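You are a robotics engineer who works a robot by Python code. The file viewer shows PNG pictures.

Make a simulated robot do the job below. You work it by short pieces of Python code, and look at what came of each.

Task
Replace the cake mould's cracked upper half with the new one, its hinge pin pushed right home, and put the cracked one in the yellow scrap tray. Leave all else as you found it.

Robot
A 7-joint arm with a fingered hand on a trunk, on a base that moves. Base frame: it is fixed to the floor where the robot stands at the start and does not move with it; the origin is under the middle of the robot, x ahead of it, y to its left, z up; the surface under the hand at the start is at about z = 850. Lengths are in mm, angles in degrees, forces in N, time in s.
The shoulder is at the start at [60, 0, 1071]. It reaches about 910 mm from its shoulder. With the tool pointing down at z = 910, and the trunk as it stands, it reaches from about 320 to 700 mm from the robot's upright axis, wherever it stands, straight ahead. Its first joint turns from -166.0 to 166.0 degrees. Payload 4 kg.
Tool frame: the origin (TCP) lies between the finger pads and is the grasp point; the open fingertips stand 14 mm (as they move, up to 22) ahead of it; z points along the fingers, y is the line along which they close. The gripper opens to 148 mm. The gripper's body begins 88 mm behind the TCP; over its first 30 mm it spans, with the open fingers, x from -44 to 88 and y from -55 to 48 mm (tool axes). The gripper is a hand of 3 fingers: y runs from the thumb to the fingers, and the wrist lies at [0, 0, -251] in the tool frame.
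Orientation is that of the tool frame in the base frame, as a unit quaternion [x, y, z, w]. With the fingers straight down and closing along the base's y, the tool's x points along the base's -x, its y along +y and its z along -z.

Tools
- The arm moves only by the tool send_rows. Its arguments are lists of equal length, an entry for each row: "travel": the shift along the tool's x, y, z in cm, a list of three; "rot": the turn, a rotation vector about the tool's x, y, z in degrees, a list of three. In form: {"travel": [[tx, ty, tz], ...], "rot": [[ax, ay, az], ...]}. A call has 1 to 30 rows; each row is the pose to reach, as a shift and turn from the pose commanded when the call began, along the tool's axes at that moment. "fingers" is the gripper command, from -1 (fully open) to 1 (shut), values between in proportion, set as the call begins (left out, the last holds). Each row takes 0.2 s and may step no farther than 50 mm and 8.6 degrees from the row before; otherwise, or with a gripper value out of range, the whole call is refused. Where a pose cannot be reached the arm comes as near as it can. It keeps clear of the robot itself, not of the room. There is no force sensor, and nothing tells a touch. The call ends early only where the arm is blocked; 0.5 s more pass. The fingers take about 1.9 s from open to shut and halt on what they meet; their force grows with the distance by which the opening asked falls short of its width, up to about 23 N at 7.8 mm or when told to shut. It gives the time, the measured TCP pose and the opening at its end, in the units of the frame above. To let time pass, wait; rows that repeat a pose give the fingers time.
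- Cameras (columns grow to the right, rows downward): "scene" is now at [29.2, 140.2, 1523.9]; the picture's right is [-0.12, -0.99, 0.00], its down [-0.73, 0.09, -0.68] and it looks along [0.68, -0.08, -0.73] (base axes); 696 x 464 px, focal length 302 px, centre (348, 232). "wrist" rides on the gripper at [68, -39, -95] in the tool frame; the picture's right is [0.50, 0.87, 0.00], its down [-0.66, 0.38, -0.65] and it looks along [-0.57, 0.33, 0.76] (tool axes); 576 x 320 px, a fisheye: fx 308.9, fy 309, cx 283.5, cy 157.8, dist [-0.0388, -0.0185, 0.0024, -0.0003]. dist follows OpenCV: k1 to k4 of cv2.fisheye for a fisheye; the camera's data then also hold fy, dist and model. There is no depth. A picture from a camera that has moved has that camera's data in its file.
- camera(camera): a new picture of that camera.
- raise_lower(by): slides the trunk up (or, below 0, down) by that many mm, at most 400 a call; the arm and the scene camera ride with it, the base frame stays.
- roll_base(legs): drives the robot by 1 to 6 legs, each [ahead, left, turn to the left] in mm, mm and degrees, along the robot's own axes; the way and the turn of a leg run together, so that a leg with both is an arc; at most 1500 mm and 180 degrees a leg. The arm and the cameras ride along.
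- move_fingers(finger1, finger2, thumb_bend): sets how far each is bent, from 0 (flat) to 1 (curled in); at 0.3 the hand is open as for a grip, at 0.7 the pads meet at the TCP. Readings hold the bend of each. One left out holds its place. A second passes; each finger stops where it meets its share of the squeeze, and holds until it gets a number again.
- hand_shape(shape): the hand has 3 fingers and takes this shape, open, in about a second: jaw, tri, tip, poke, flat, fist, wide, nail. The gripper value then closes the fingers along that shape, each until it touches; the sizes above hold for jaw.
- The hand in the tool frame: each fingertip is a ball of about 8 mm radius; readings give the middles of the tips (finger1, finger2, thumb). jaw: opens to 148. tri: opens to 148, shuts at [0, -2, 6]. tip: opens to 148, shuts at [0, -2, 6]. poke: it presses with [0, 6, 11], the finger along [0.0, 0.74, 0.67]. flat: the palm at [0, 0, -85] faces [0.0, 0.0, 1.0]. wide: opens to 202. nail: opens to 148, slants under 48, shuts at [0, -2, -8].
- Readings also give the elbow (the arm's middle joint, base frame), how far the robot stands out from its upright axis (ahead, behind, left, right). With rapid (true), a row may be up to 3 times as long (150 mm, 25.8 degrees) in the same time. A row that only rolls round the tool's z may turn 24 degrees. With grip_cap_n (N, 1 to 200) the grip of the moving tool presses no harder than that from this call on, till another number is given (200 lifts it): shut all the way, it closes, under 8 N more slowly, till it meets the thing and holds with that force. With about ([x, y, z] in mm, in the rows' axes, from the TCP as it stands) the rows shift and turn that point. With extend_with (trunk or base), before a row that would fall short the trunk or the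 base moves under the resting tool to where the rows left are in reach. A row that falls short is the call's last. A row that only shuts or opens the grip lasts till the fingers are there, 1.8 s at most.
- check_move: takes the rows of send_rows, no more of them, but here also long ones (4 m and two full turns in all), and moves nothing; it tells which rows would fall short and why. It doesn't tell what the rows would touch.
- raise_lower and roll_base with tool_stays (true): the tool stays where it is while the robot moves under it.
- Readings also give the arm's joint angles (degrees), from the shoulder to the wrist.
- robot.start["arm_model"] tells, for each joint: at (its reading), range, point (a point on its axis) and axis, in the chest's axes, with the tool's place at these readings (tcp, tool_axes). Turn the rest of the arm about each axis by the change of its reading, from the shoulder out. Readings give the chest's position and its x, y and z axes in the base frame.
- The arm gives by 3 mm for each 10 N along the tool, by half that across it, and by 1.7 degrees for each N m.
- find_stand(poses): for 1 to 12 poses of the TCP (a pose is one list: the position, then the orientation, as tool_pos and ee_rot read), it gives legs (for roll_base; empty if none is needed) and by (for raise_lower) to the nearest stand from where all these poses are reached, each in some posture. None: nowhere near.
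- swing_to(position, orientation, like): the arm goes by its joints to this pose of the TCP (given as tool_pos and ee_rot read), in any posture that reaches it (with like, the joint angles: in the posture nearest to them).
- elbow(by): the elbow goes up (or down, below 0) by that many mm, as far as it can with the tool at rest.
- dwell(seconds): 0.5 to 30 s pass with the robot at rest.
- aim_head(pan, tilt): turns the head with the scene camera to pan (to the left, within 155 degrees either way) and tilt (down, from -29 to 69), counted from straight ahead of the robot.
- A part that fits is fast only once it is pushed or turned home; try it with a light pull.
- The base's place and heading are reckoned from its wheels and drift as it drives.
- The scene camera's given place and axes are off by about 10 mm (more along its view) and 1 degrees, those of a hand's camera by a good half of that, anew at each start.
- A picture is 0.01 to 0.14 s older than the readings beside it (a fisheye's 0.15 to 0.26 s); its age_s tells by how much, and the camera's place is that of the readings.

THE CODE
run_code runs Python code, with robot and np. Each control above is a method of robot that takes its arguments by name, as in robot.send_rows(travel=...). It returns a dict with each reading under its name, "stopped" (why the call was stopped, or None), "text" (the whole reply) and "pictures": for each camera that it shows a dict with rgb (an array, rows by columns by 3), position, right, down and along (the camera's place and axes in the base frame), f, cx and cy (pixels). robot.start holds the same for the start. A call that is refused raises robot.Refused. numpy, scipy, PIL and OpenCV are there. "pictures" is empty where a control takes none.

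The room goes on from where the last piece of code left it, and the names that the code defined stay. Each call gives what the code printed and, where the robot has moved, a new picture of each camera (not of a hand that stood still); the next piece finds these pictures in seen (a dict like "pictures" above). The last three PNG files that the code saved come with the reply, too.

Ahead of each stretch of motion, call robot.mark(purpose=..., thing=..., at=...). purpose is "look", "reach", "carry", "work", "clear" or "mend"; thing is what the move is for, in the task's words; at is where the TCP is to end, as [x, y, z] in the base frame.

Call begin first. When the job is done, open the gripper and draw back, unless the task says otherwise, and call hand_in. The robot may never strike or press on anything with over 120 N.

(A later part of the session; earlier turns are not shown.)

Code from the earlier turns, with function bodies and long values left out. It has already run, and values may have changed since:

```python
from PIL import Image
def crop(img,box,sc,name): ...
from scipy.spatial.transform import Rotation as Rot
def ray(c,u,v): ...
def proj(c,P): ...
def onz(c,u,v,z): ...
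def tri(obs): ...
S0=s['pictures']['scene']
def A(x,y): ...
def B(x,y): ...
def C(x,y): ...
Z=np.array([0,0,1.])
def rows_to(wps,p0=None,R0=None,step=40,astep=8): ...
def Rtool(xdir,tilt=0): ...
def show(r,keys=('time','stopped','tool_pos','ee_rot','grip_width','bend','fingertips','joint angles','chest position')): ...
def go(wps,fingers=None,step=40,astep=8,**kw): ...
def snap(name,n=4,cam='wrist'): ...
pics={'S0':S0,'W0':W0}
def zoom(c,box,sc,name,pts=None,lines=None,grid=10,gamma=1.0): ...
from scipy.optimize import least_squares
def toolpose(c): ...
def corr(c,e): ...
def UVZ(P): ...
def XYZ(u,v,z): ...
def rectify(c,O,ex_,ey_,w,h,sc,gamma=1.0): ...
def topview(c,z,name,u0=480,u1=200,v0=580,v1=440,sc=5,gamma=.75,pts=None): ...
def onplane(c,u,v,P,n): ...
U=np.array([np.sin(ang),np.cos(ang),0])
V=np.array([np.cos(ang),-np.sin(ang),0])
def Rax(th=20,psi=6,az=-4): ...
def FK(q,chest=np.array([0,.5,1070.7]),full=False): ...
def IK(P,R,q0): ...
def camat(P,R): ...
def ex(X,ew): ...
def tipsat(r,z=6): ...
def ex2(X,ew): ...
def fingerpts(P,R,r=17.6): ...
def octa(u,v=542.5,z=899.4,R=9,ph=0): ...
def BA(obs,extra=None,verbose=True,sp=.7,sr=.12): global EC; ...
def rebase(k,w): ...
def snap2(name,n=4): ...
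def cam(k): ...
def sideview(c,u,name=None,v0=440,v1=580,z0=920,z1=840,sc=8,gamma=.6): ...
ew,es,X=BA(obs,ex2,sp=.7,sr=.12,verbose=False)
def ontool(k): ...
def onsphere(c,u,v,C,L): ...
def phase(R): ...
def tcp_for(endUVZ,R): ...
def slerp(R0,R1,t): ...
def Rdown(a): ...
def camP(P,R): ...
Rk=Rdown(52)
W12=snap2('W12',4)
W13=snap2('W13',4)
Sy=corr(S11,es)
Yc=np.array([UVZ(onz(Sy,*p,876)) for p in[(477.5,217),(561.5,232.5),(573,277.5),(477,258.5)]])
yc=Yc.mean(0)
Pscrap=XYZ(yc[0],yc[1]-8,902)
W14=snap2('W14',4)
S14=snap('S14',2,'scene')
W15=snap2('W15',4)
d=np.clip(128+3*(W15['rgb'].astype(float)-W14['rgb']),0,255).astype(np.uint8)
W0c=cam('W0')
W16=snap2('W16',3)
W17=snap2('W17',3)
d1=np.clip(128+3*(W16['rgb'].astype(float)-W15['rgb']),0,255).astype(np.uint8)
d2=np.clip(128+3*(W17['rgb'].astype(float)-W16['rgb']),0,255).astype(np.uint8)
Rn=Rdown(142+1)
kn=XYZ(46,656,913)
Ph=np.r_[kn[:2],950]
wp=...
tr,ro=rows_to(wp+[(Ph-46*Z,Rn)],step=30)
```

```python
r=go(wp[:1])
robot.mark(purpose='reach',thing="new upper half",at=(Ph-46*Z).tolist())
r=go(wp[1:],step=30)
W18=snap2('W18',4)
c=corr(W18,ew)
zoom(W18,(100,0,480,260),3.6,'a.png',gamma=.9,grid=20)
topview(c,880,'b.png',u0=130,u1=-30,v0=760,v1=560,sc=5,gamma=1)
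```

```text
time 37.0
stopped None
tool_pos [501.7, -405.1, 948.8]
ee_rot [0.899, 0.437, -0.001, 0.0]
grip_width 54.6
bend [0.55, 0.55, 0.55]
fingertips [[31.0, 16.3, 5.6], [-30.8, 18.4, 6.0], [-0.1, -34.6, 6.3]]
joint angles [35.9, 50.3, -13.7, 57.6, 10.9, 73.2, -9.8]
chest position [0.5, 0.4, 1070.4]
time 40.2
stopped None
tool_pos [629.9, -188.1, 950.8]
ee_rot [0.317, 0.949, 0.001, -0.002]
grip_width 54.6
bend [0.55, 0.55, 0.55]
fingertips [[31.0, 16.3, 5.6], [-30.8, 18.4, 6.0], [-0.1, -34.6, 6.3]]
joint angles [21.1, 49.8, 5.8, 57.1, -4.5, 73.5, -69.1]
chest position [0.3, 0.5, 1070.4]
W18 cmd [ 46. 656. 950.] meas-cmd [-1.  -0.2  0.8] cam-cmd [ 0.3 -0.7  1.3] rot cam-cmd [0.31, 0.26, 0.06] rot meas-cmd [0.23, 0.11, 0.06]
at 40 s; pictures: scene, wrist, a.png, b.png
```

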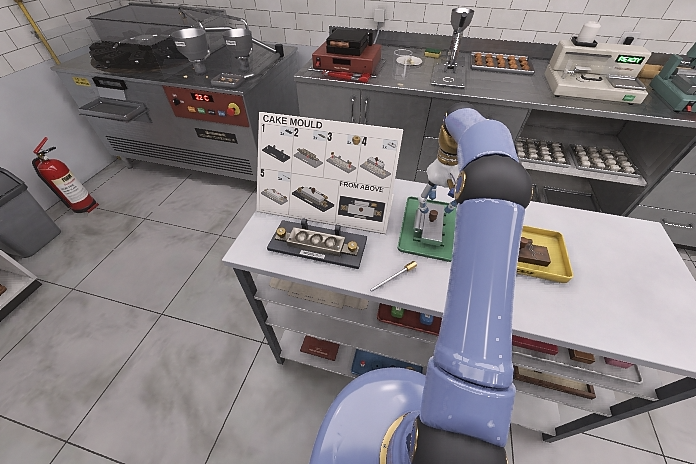

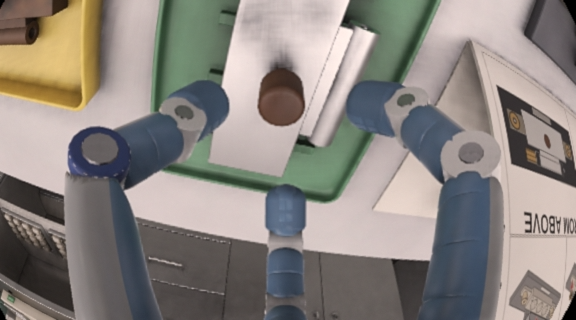

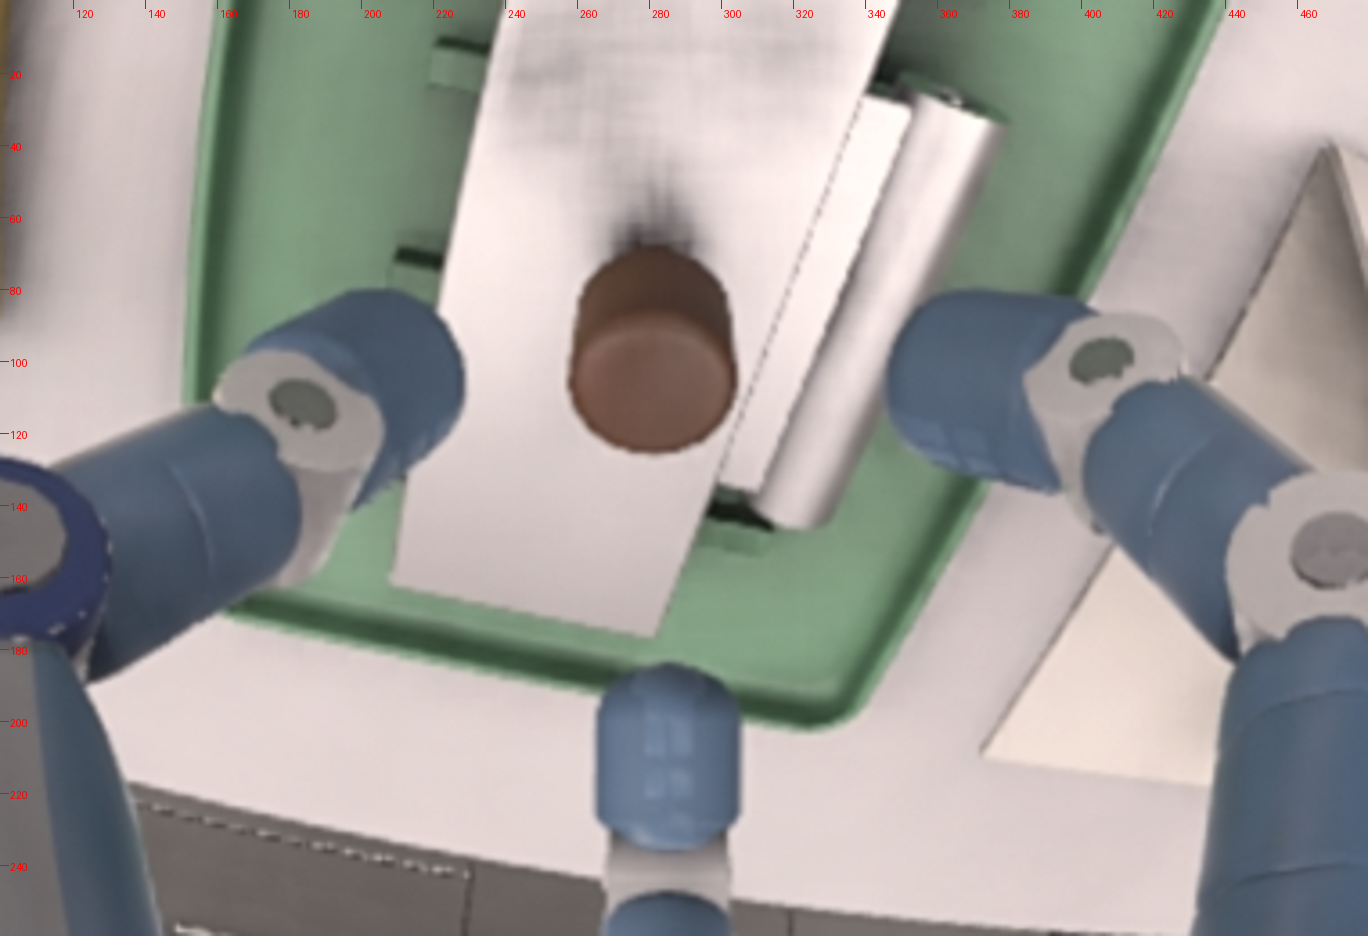

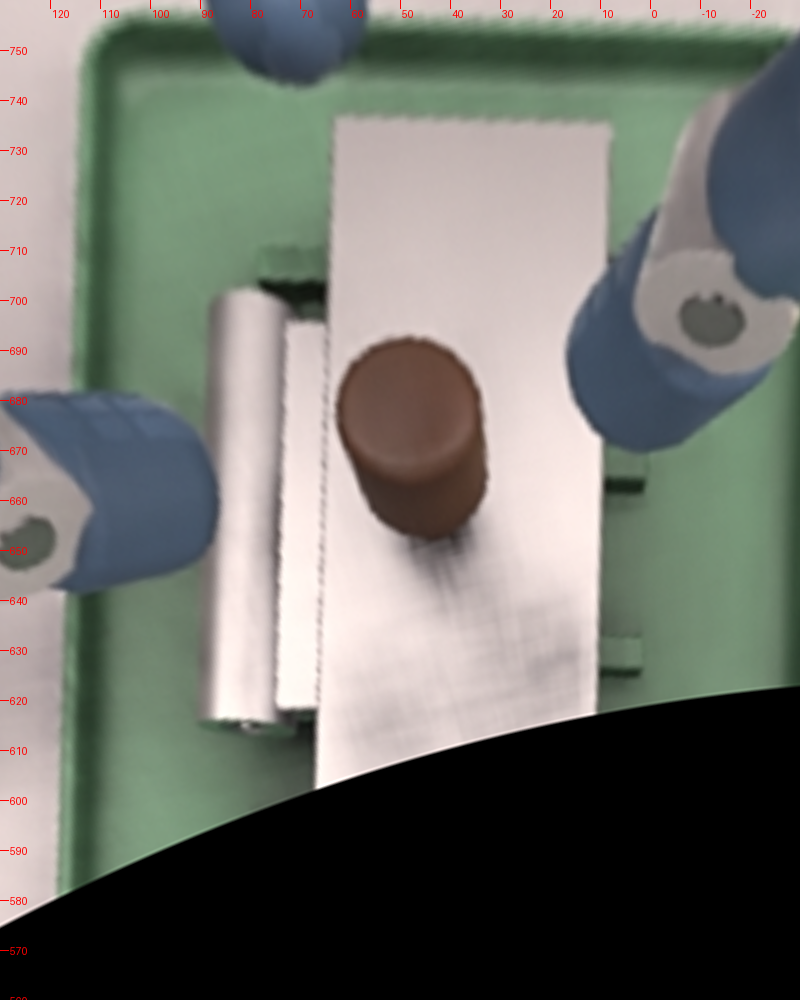

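```python
kn=onz(c,280.9,106,914.8);print(UVZ(kn))
for z in (880,881.5,883):
    a,b=onz(c,207.7,161.3,z),onz(c,280.7,176.5,z);print(z,UVZ(a),UVZ(b),np.linalg.norm(a-b))
Rn=Rdown(140.6)
Pn=np.r_[kn[:2],905.8]
robot.mark(purpose='reach',thing="new upper half",at=Pn.tolist())
r=go([(Pn+8*Z,Rn,18),(Pn+2*Z,Rn),(Pn,Rn)],fingers=.45)
r=go([(Pn,Rn)],fingers=1)
W19=snap2('W19',4)
c=corr(W19,ew)
zoom(W19,(100,0,480,260),3.6,'a.png',gamma=.9,grid=20)
```

```text
[ 43.2 657.3 914.8]
880 [  7.7 734.7 880. ] [ 62.7 736.4 880. ] 55.024202777672116
881.5 [  7.8 733.3 881.5] [ 62.3 735.  881.5] 54.523420255314115
883 [  8.  731.9 883. ] [ 62.  733.6 883. ] 54.02263773295612
time 41.4
stopped None
tool_pos [629.7, -190.2, 905.6]
ee_rot [0.336, 0.942, 0.0, 0.0]
grip_width 40.2
bend [0.59, 0.6, 0.59]
fingertips [[24.5, 14.6, 5.5], [-23.9, 14.2, 5.1], [-0.5, -27.8, 5.4]]
joint angles [21.0, 52.4, 5.1, 60.4, -4.4, 67.4, -66.8]
chest position [0.3, 0.5, 1070.4]
time 42.9
stopped None
tool_pos [629.4, -190.7, 905.3]
ee_rot [0.336, 0.942, -0.001, 0.0]
grip_width 20.9
bend [0.65, 0.66, 0.64]
fingertips [[14.8, 8.9, 5.5], [-14.1, 8.5, 4.9], [0.0, -17.2, 4.8]]
joint angles [21.0, 52.3, 5.1, 60.5, -4.4, 67.3, -66.9]
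chest position [0.4, 0.4, 1070.4]
W19 cmd [ 43.2 657.3 905.8] meas-cmd [-0.9 -1.  -0.5] cam-cmd [-0.5  0.2 -0.8] rot cam-cmd [0.06, 0.03, -0.05] rot meas-cmd [-0.0, -0.11, 0.14]
at 43 s; pictures: scene, wrist, a.png
```

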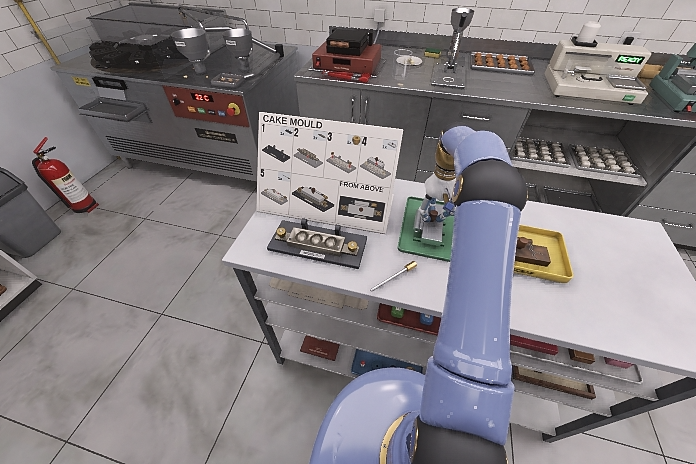

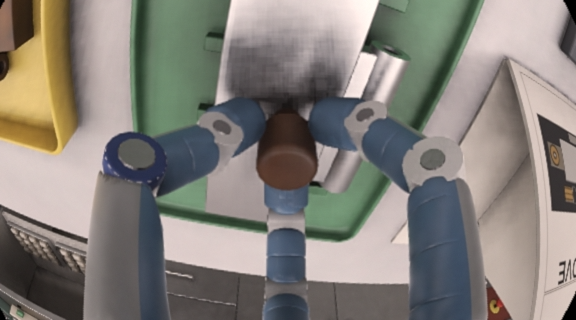

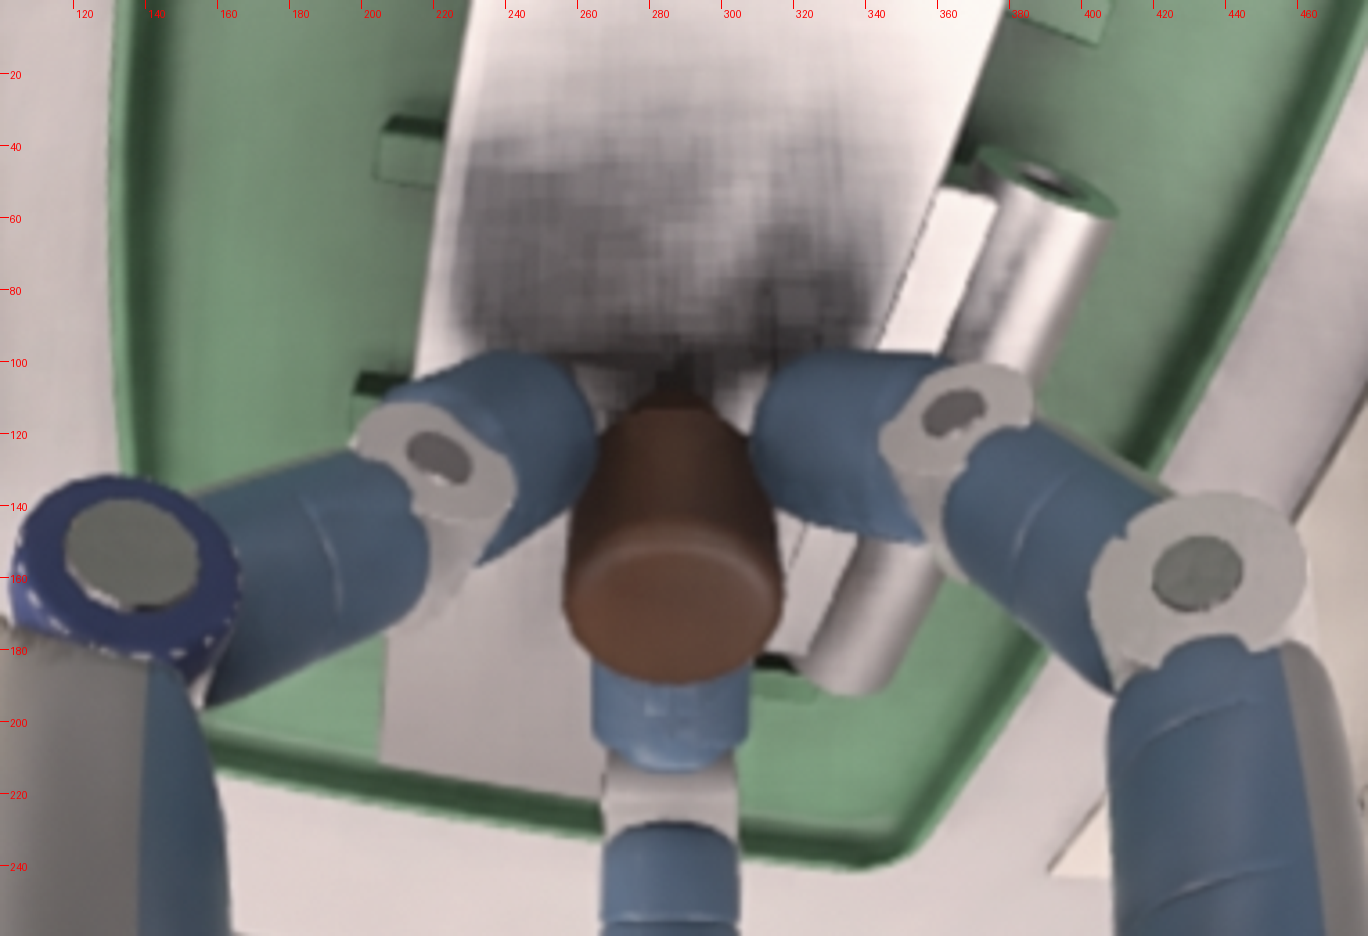

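```python
Pset=XYZ(354,504.3,932.3)
wp=[(Pn+6*Z,Rn,3),(Pn+45*Z,Rn,14),(XYZ(55,620,980),slerp(Rn,Rk,.15)),(XYZ(110,540,985),slerp(Rn,Rk,.55)),(XYZ(230,500,985),slerp(Rn,Rk,.95)),(XYZ(335,502,975),Rk),(Pset+30*Z,Rk,8),(Pset+27*Z,Rk)]
tr,ro=rows_to(wp,step=32,astep=7)
print(len(tr),robot.check_move(travel=tr,rot=ro)['text'])
robot.mark(purpose='carry',thing="new upper half",at=Pset.tolist())
r=go(wp,step=32,astep=7)
W20=snap2('W20',6)
c=corr(W20,ew)
zoom(W20,(160,0,460,260),4.4,'a.png',gamma=.8,grid=20)
S20=snap('S20',2,'scene');zoom(S20,(250,180,390,280),9,'b.png')
```

```text
27 every row is in reach
fingertips at the last pose, as now bent (base frame): [[612.0, 161.0, 954.0], [593.0, 138.0, 955.0], [582.0, 165.0, 955.0]]
time 48.8
stopped None
tool_pos [596.5, 155.4, 958.2]
ee_rot [0.899, 0.439, 0.001, 0.001]
grip_width 19.7
bend [0.65, 0.66, 0.65]
fingertips [[15.2, 9.2, 6.0], [-13.6, 8.9, 4.2], [0.6, -15.5, 5.7]]
joint angles [-20.1, 40.5, -6.7, 72.8, 4.6, 66.9, 51.2]
chest position [0.6, 0.7, 1070.4]
W20 cmd [354.  504.3 959.3] meas-cmd [ 0.9 -0.3 -1.1] cam-cmd [ 0.2  1.  -1.3] rot cam-cmd [-0.26, -0.03, -0.06] rot meas-cmd [-0.16, 0.0, 0.05]
at 49 s; pictures: scene, wrist, a.png, b.png
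```

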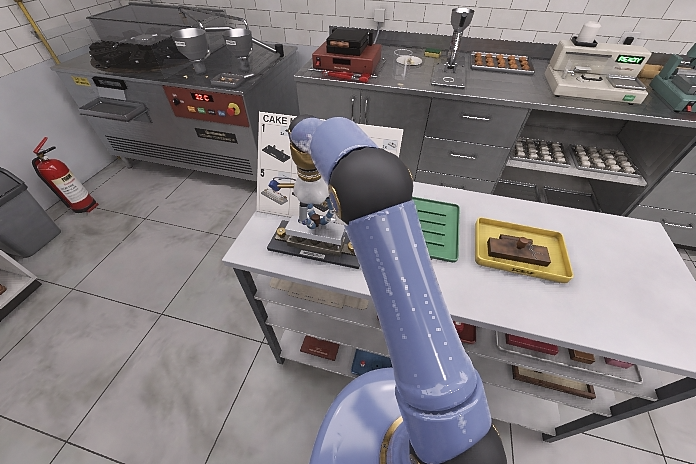

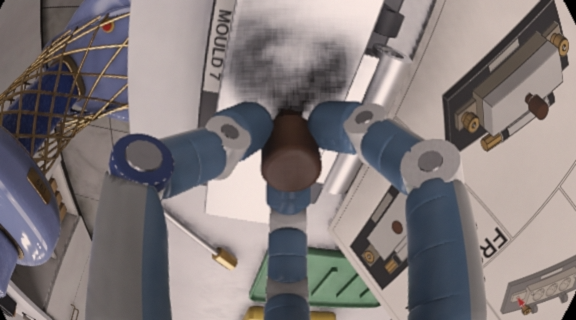

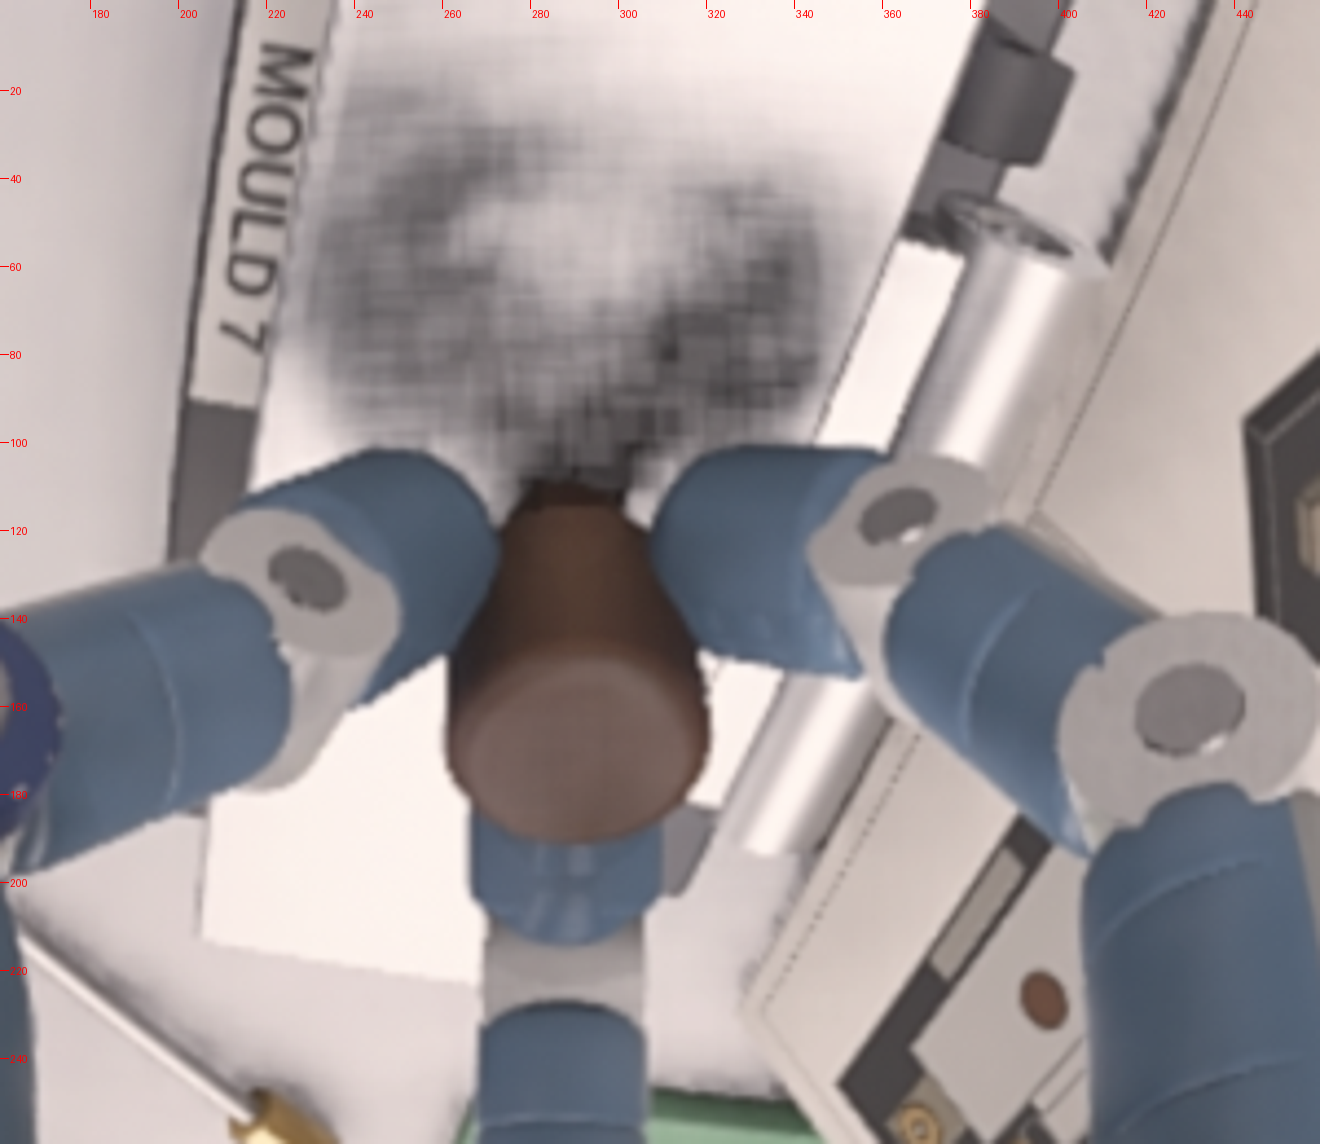

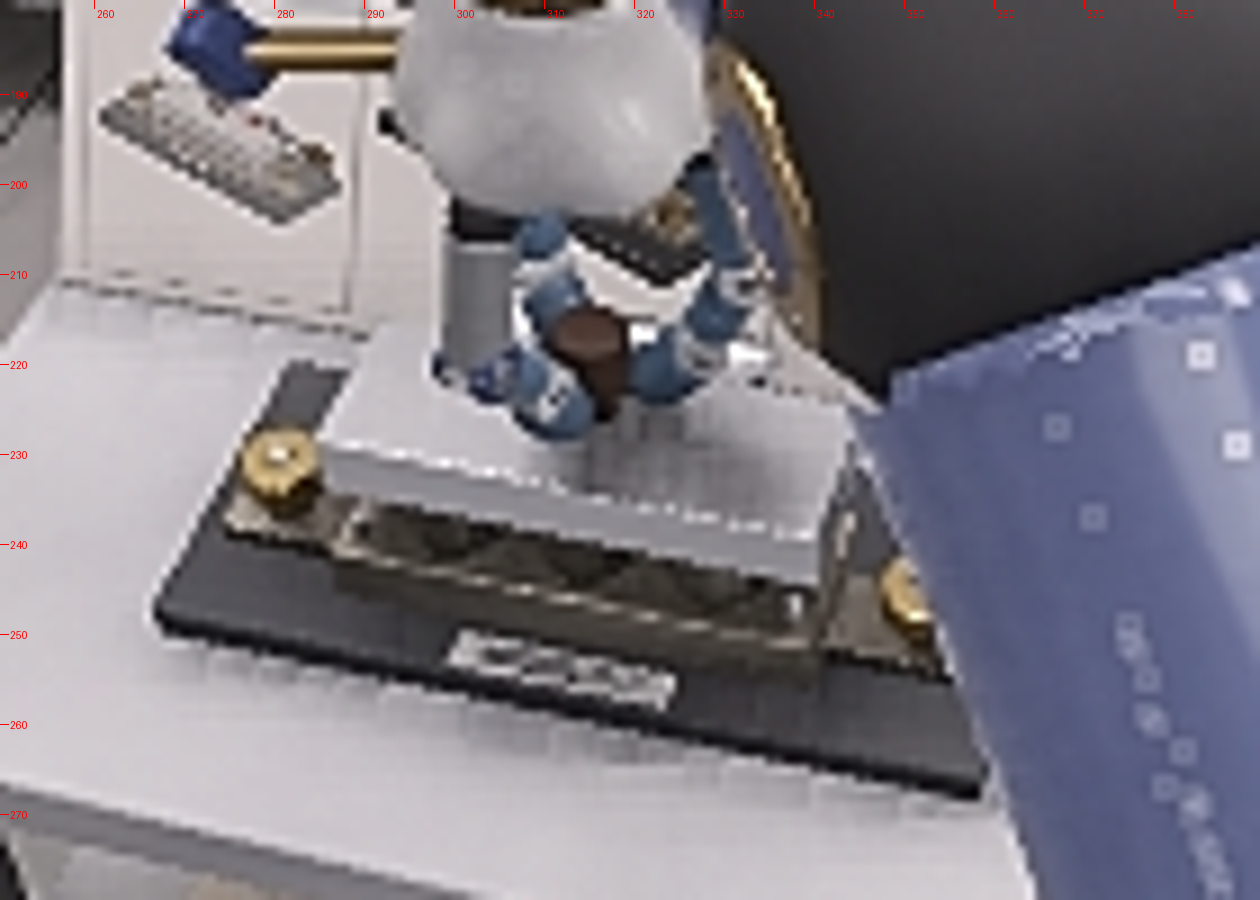

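```python
zoom(W20,(345,0,425,80),15,'a.png',gamma=.8)
zoom(W12,(350,5,430,85),15,'b.png',gamma=.7)
ims=[]
for k,z in(('W12',908.5),('W20',908.5),('W20',934.3)):
    topview(corr(pics[k],ew),z,'t.png',u0=440,u1=260,v0=565,v1=455,sc=4.2,gamma=.9);ims.append(np.array(Image.open('t.png')))
import os;os.remove('t.png')
Image.fromarray(np.vstack(ims)).save('c.png')
```

```text
at 49 s; pictures: a.png, b.png, c.png
```

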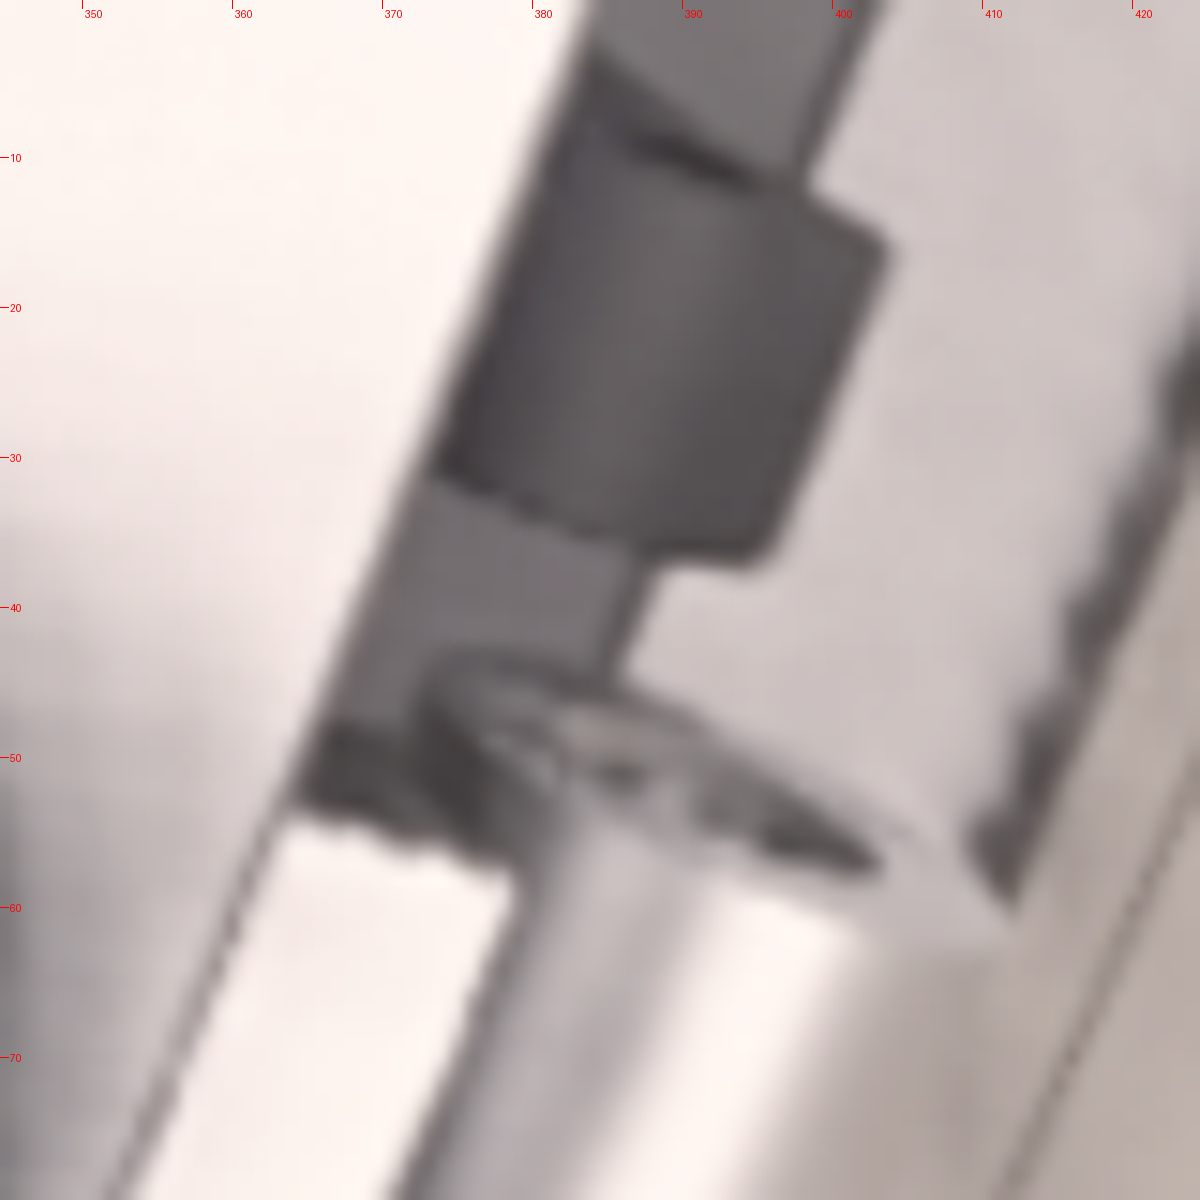

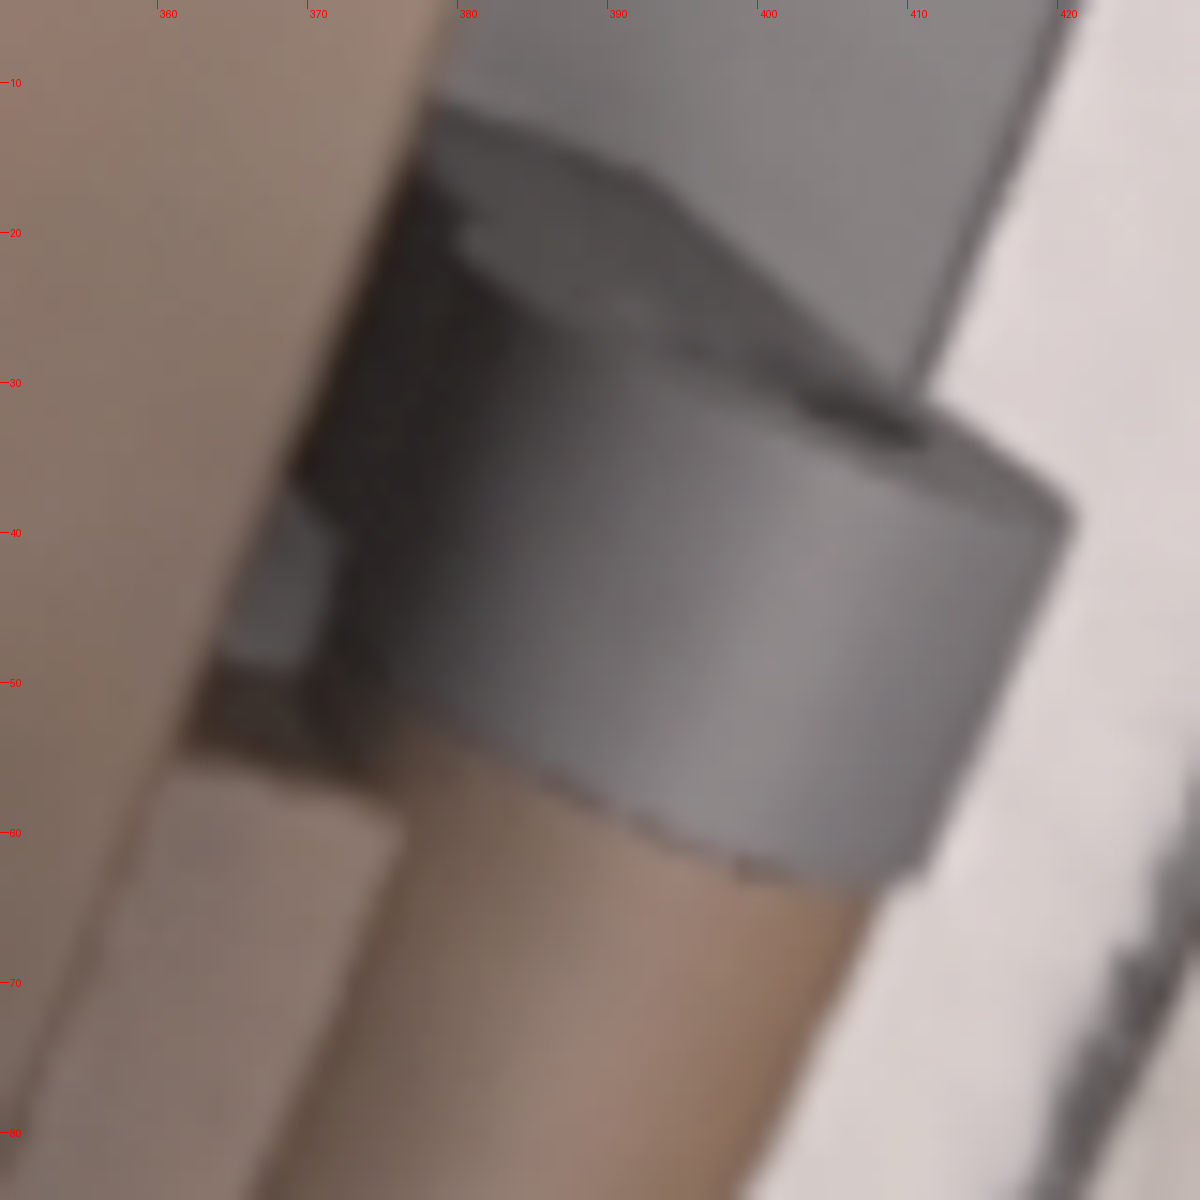

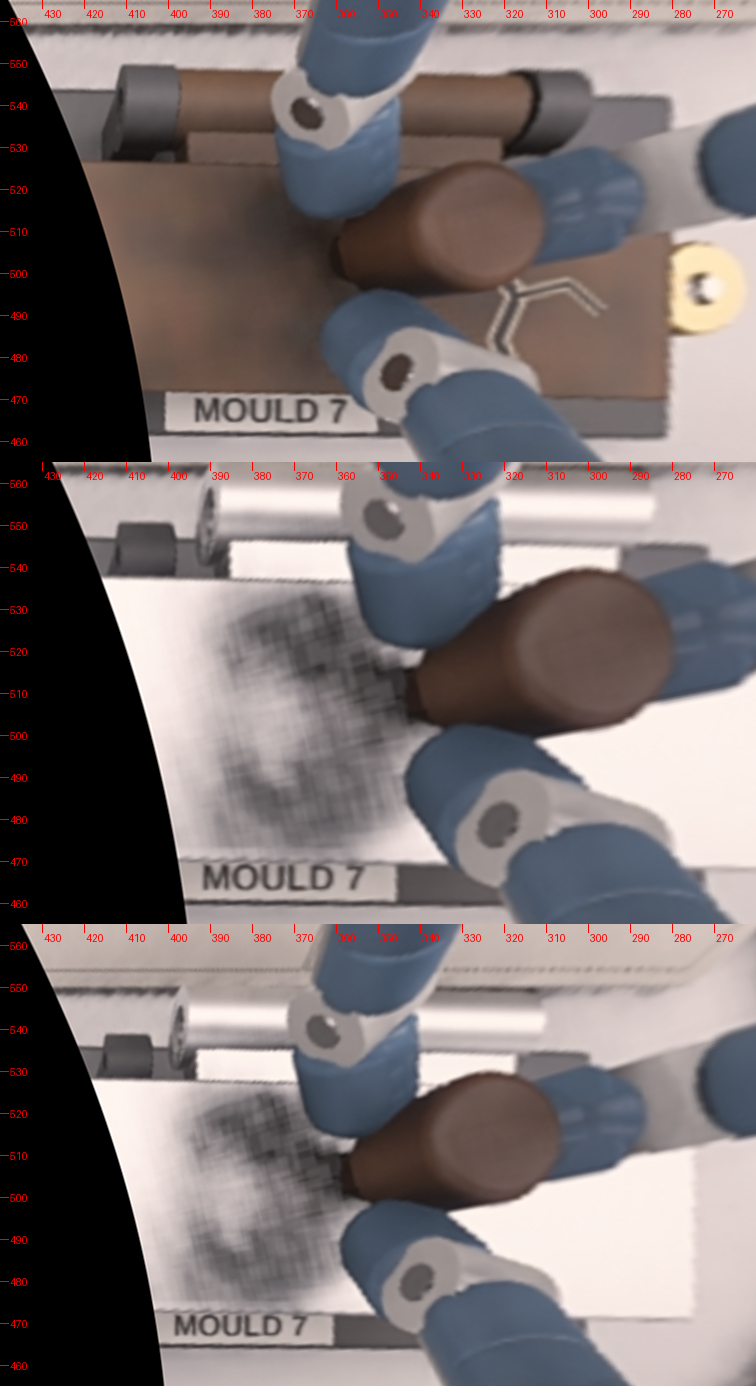

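```python
def stretch(c,lo,hi):
    d=dict(c);d['rgb']=np.clip((c['rgb'].astype(float)-lo)/(hi-lo)*255,0,255).astype(np.uint8);return d
zoom(stretch(W20,130,255),(190,140,370,235),7.5,'a.png')
zoom(W12,(190,140,370,235),7.5,'b.png',gamma=.8)
a=[]
for c_ in (stretch(W20,60,255),W12):
    zoom(c_,(185,0,260,125),8,'t.png');a.append(np.array(Image.open('t.png')))
os.remove('t.png')
Image.fromarray(np.hstack(a)).save('c.png')
```

```text
at 49 s; pictures: a.png, b.png, c.png
```

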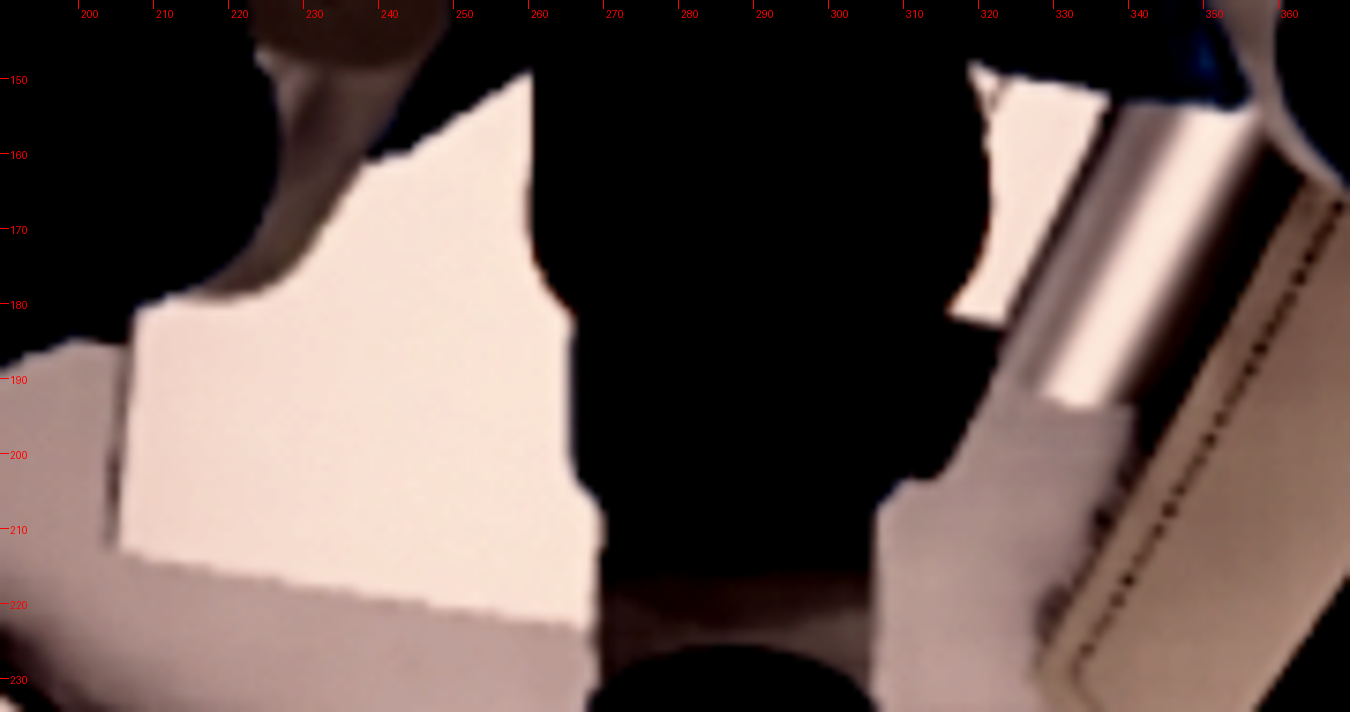

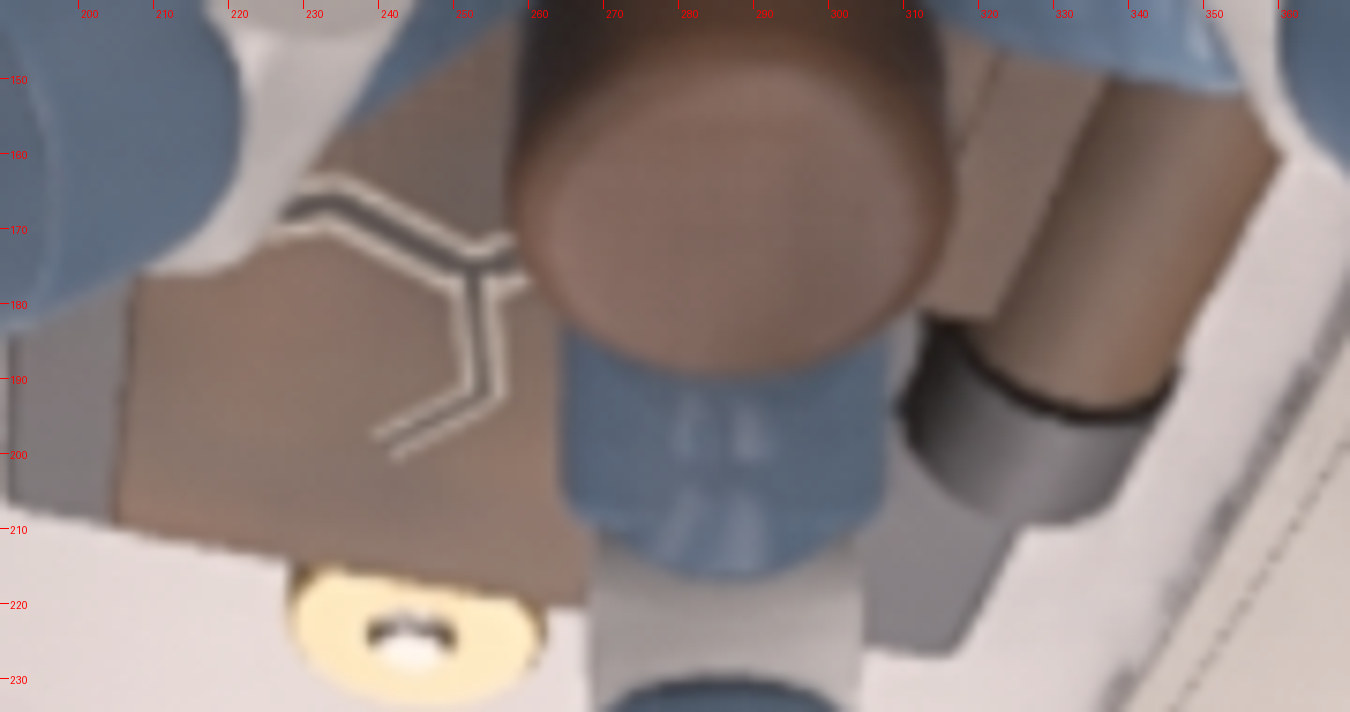

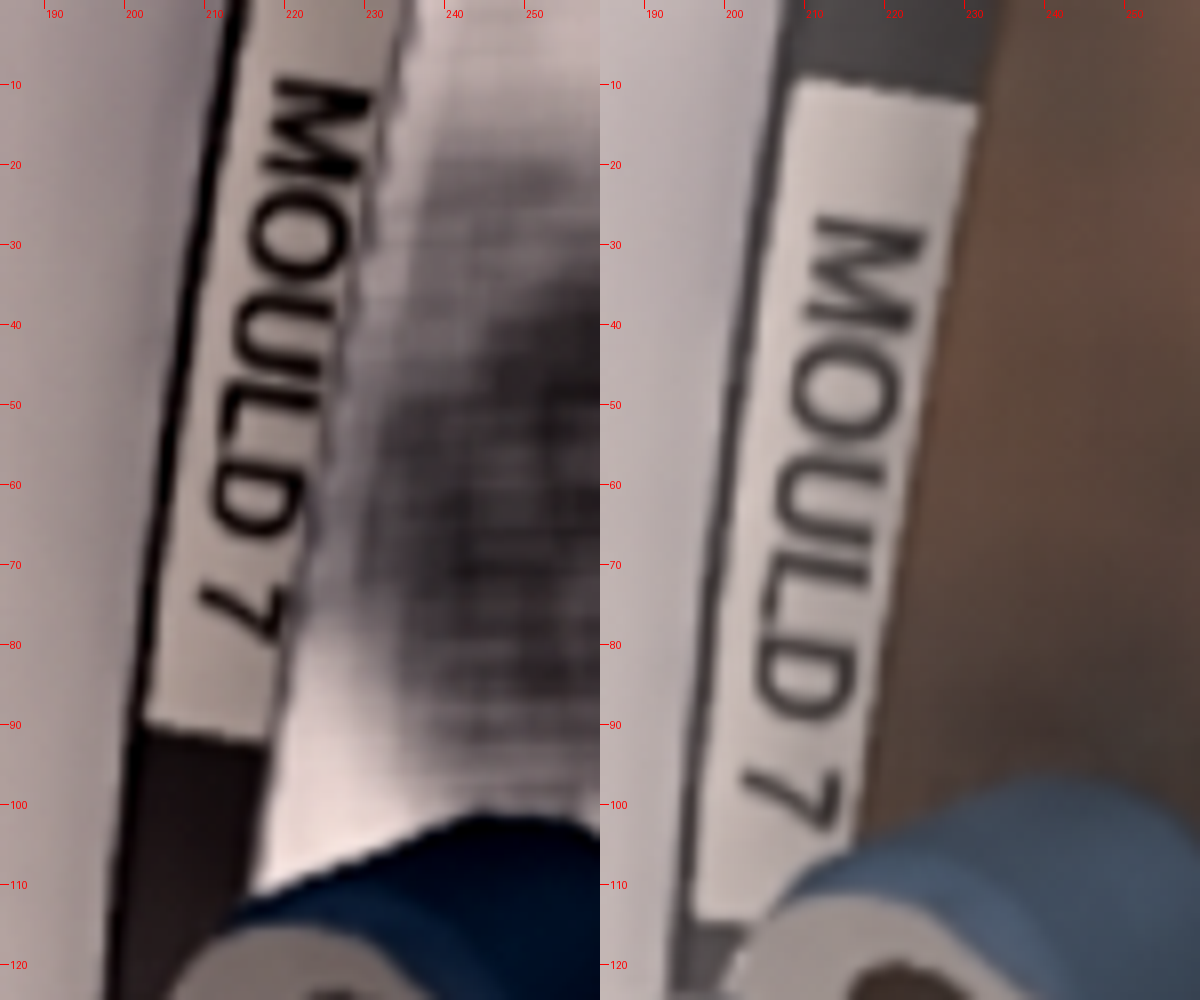

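```python
c12=corr(W12,ew);c20=corr(W20,ew)
for n,a,b,z in[('labelFR',(196,114.5),(202.3,89.8),866),('M',(211.3,26.7),(218.8,9.5),866),('7',(202.5,96.7),(209.3,74.2),866),('lug outer',(421.3,38.5),(404,16.3),902.5),('lug inner',(411.3,63),(395.7,37),902.3)]:
    A_,B_=UVZ(onz(c12,*a,z)),UVZ(onz(c20,*b,z));print(n,A_,B_,B_-A_)
print('studR',UVZ(onz(c12,244.5,226.3,895)))
pts12={'FR':((204.8,209.7),908.5),'webL1':((360.7,54.7),907.8),'webL2':((376.3,59.3),907.8),'webR2':((322.2,182.2),907.8),'knob':((287.2,169.5),941.8)}
M={k:onz(c12,*p,z) for k,(p,z) in pts12.items()}
for k in M:print(k,UVZ(M[k]))
lines12={'front':[(234.3,0),(216.3,104)],'back':[(379.3,5),(322.7,148)],'end':[(204.8,209.7),(267,220.7)]}
ML={k:[onz(c12,*p,908.5) for p in v] for k,v in lines12.items()}
for k in ML:print(k,UVZ(ML[k]).round(1).tolist())
def fitlid(c,pts,lines,guess):
    O=np.r_[M['knob'][:2],908.5]
    def T(x,P):return Rot.from_rotvec(np.radians(x[3]*U+x[4]*V+x[5]*Z)).apply(np.array(P)-O)+O+XYZ(*x[:3])
    def f(x):
        r=[proj(c,T(x,M[k]))[0]-p for k,p in pts.items()]
        for k,ps in lines.items():
            a,b=T(x,ML[k]);n=np.cross(a-c['position'],b-c['position']);n/=np.linalg.norm(n)
            r.append([ray(c,*p)@n*309 for p in ps])
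        return np.concatenate(r)
    res=least_squares(f,guess);print('fit',res.x.round(2).tolist(),'res',res.fun.round(1))
    return lambda P:T(res.x,P),res.x
T20,x20=fitlid(c20,{'FR':(205.3,213.3),'webL1':(363.3,53.7),'webL2':(378.8,58.2),'webR2':(323.2,183.3),'knob':(290.6,170.7)},{'front':[(236.3,0),(216.5,108)],'back':[(383.7,0),(323,151)],'end':[(267,223.3)]},[0,0,26,0,0,0])
for k in M:print(k,UVZ(T20(M[k])))
# home pose of the old half, from the first pictures
for n,a,b in[('webR2',('W1',(234.3,146.7)),('W2',(252.6,138.4))),]:
    print(n,UVZ(tri([(cam(a[0]),*a[1]),(cam(b[0]),*b[1]),(cam('W3'),297.7,127)])[0]))
print('W1 web',UVZ(onz(cam('W1'),234.3,146.7,907.8)),UVZ(onz(cam('W1'),202,202.3,907.8)))
```

```text
labelFR [320.2 453.9 866. ] [321.  453.1 866. ] [ 0.8 -0.9  0. ]
M [379.4 457.2 866. ] [380.2 456.7 866. ] [ 0.8 -0.5  0. ]
7 [334.1 457.1 866. ] [334.  456.7 866. ] [-0.1 -0.4  0. ]
lug outer [410.  552.7 902.5] [410.7 553.3 902.5] [0.7 0.6 0. ]
lug inner [396.9 553.  902.3] [398.  553.2 902.3] [1.1 0.2 0. ]
studR [252.4 497.9 895. ]
FR [281.2 470.2 908.5]
webL1 [394.9 526.4 907.8]
webL2 [395.  533.7 907.8]
webR2 [320.1 532.6 907.8]
knob [355.8 503.9 941.8]
front [[406.0, 471.7, 908.5], [357.5, 471.1, 908.5]]
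back [[418.3, 526.4, 908.5], [343.8, 525.2, 908.5]]
end [[281.2, 470.2, 908.5], [280.4, 509.5, 908.5]]
fit [-1.94, 1.23, 27.57, 0.69, -0.8, -0.06] res [-0.7 -0.5 -0.1  0.3 -0.1  0.4  0.5  0.2  0.5 -0.4 -0.5 -0.  -0.3  0.6
  0.1]
FR [279.3 471.3 937.5]
webL1 [392.9 527.6 934.6]
webL2 [393.  534.9 934.5]
webR2 [318.2 533.8 935.5]
knob [354.3 505.5 969.4]
webR2 [314.7 535.7 904.1]
W1 web [312.5 536.1 907.8] [388.8 535.9 907.8]
at 49 s; pictures: none, as the robot has not moved
```

```python
Rs=Rdown(52.25)
Pset=XYZ(356.0,503.9,931.7)
robot.mark(purpose='carry',thing="new upper half",at=Pset.tolist())
r=go([(Pset+21*Z,Rs,2.4)])
W21=snap2('W21',6)
zoom(W21,(345,0,425,80),15,'a.png',gamma=.8)
a=[]
for k,z in(('W21',908.5),('W21',929)):
    topview(corr(pics[k],ew),z,'t.png',u0=440,u1=260,v0=565,v1=455,sc=6,gamma=.9);a.append(np.array(Image.open('t.png')))
os.remove('t.png');Image.fromarray(np.vstack(a)).save('c.png')
```

```text
time 50.1
stopped None
tool_pos [597.1, 157.9, 953.1]
ee_rot [0.899, 0.439, 0.001, 0.001]
grip_width 19.7
bend [0.65, 0.66, 0.65]
fingertips [[14.8, 9.5, 6.2], [-13.6, 8.9, 4.2], [0.6, -15.5, 5.7]]
joint angles [-20.2, 41.1, -6.6, 72.8, 4.6, 66.3, 51.4]
chest position [0.6, 0.7, 1070.4]
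W21 cmd [356.  503.9 952.7] meas-cmd [ 1.4 -0.2  0.4] cam-cmd [ 0.7 -0.4  1. ] rot cam-cmd [-0.21, -0.1, -0.32] rot meas-cmd [-0.16, 0.0, -0.2]
at 50 s; pictures: scene, wrist, a.png, c.png
```

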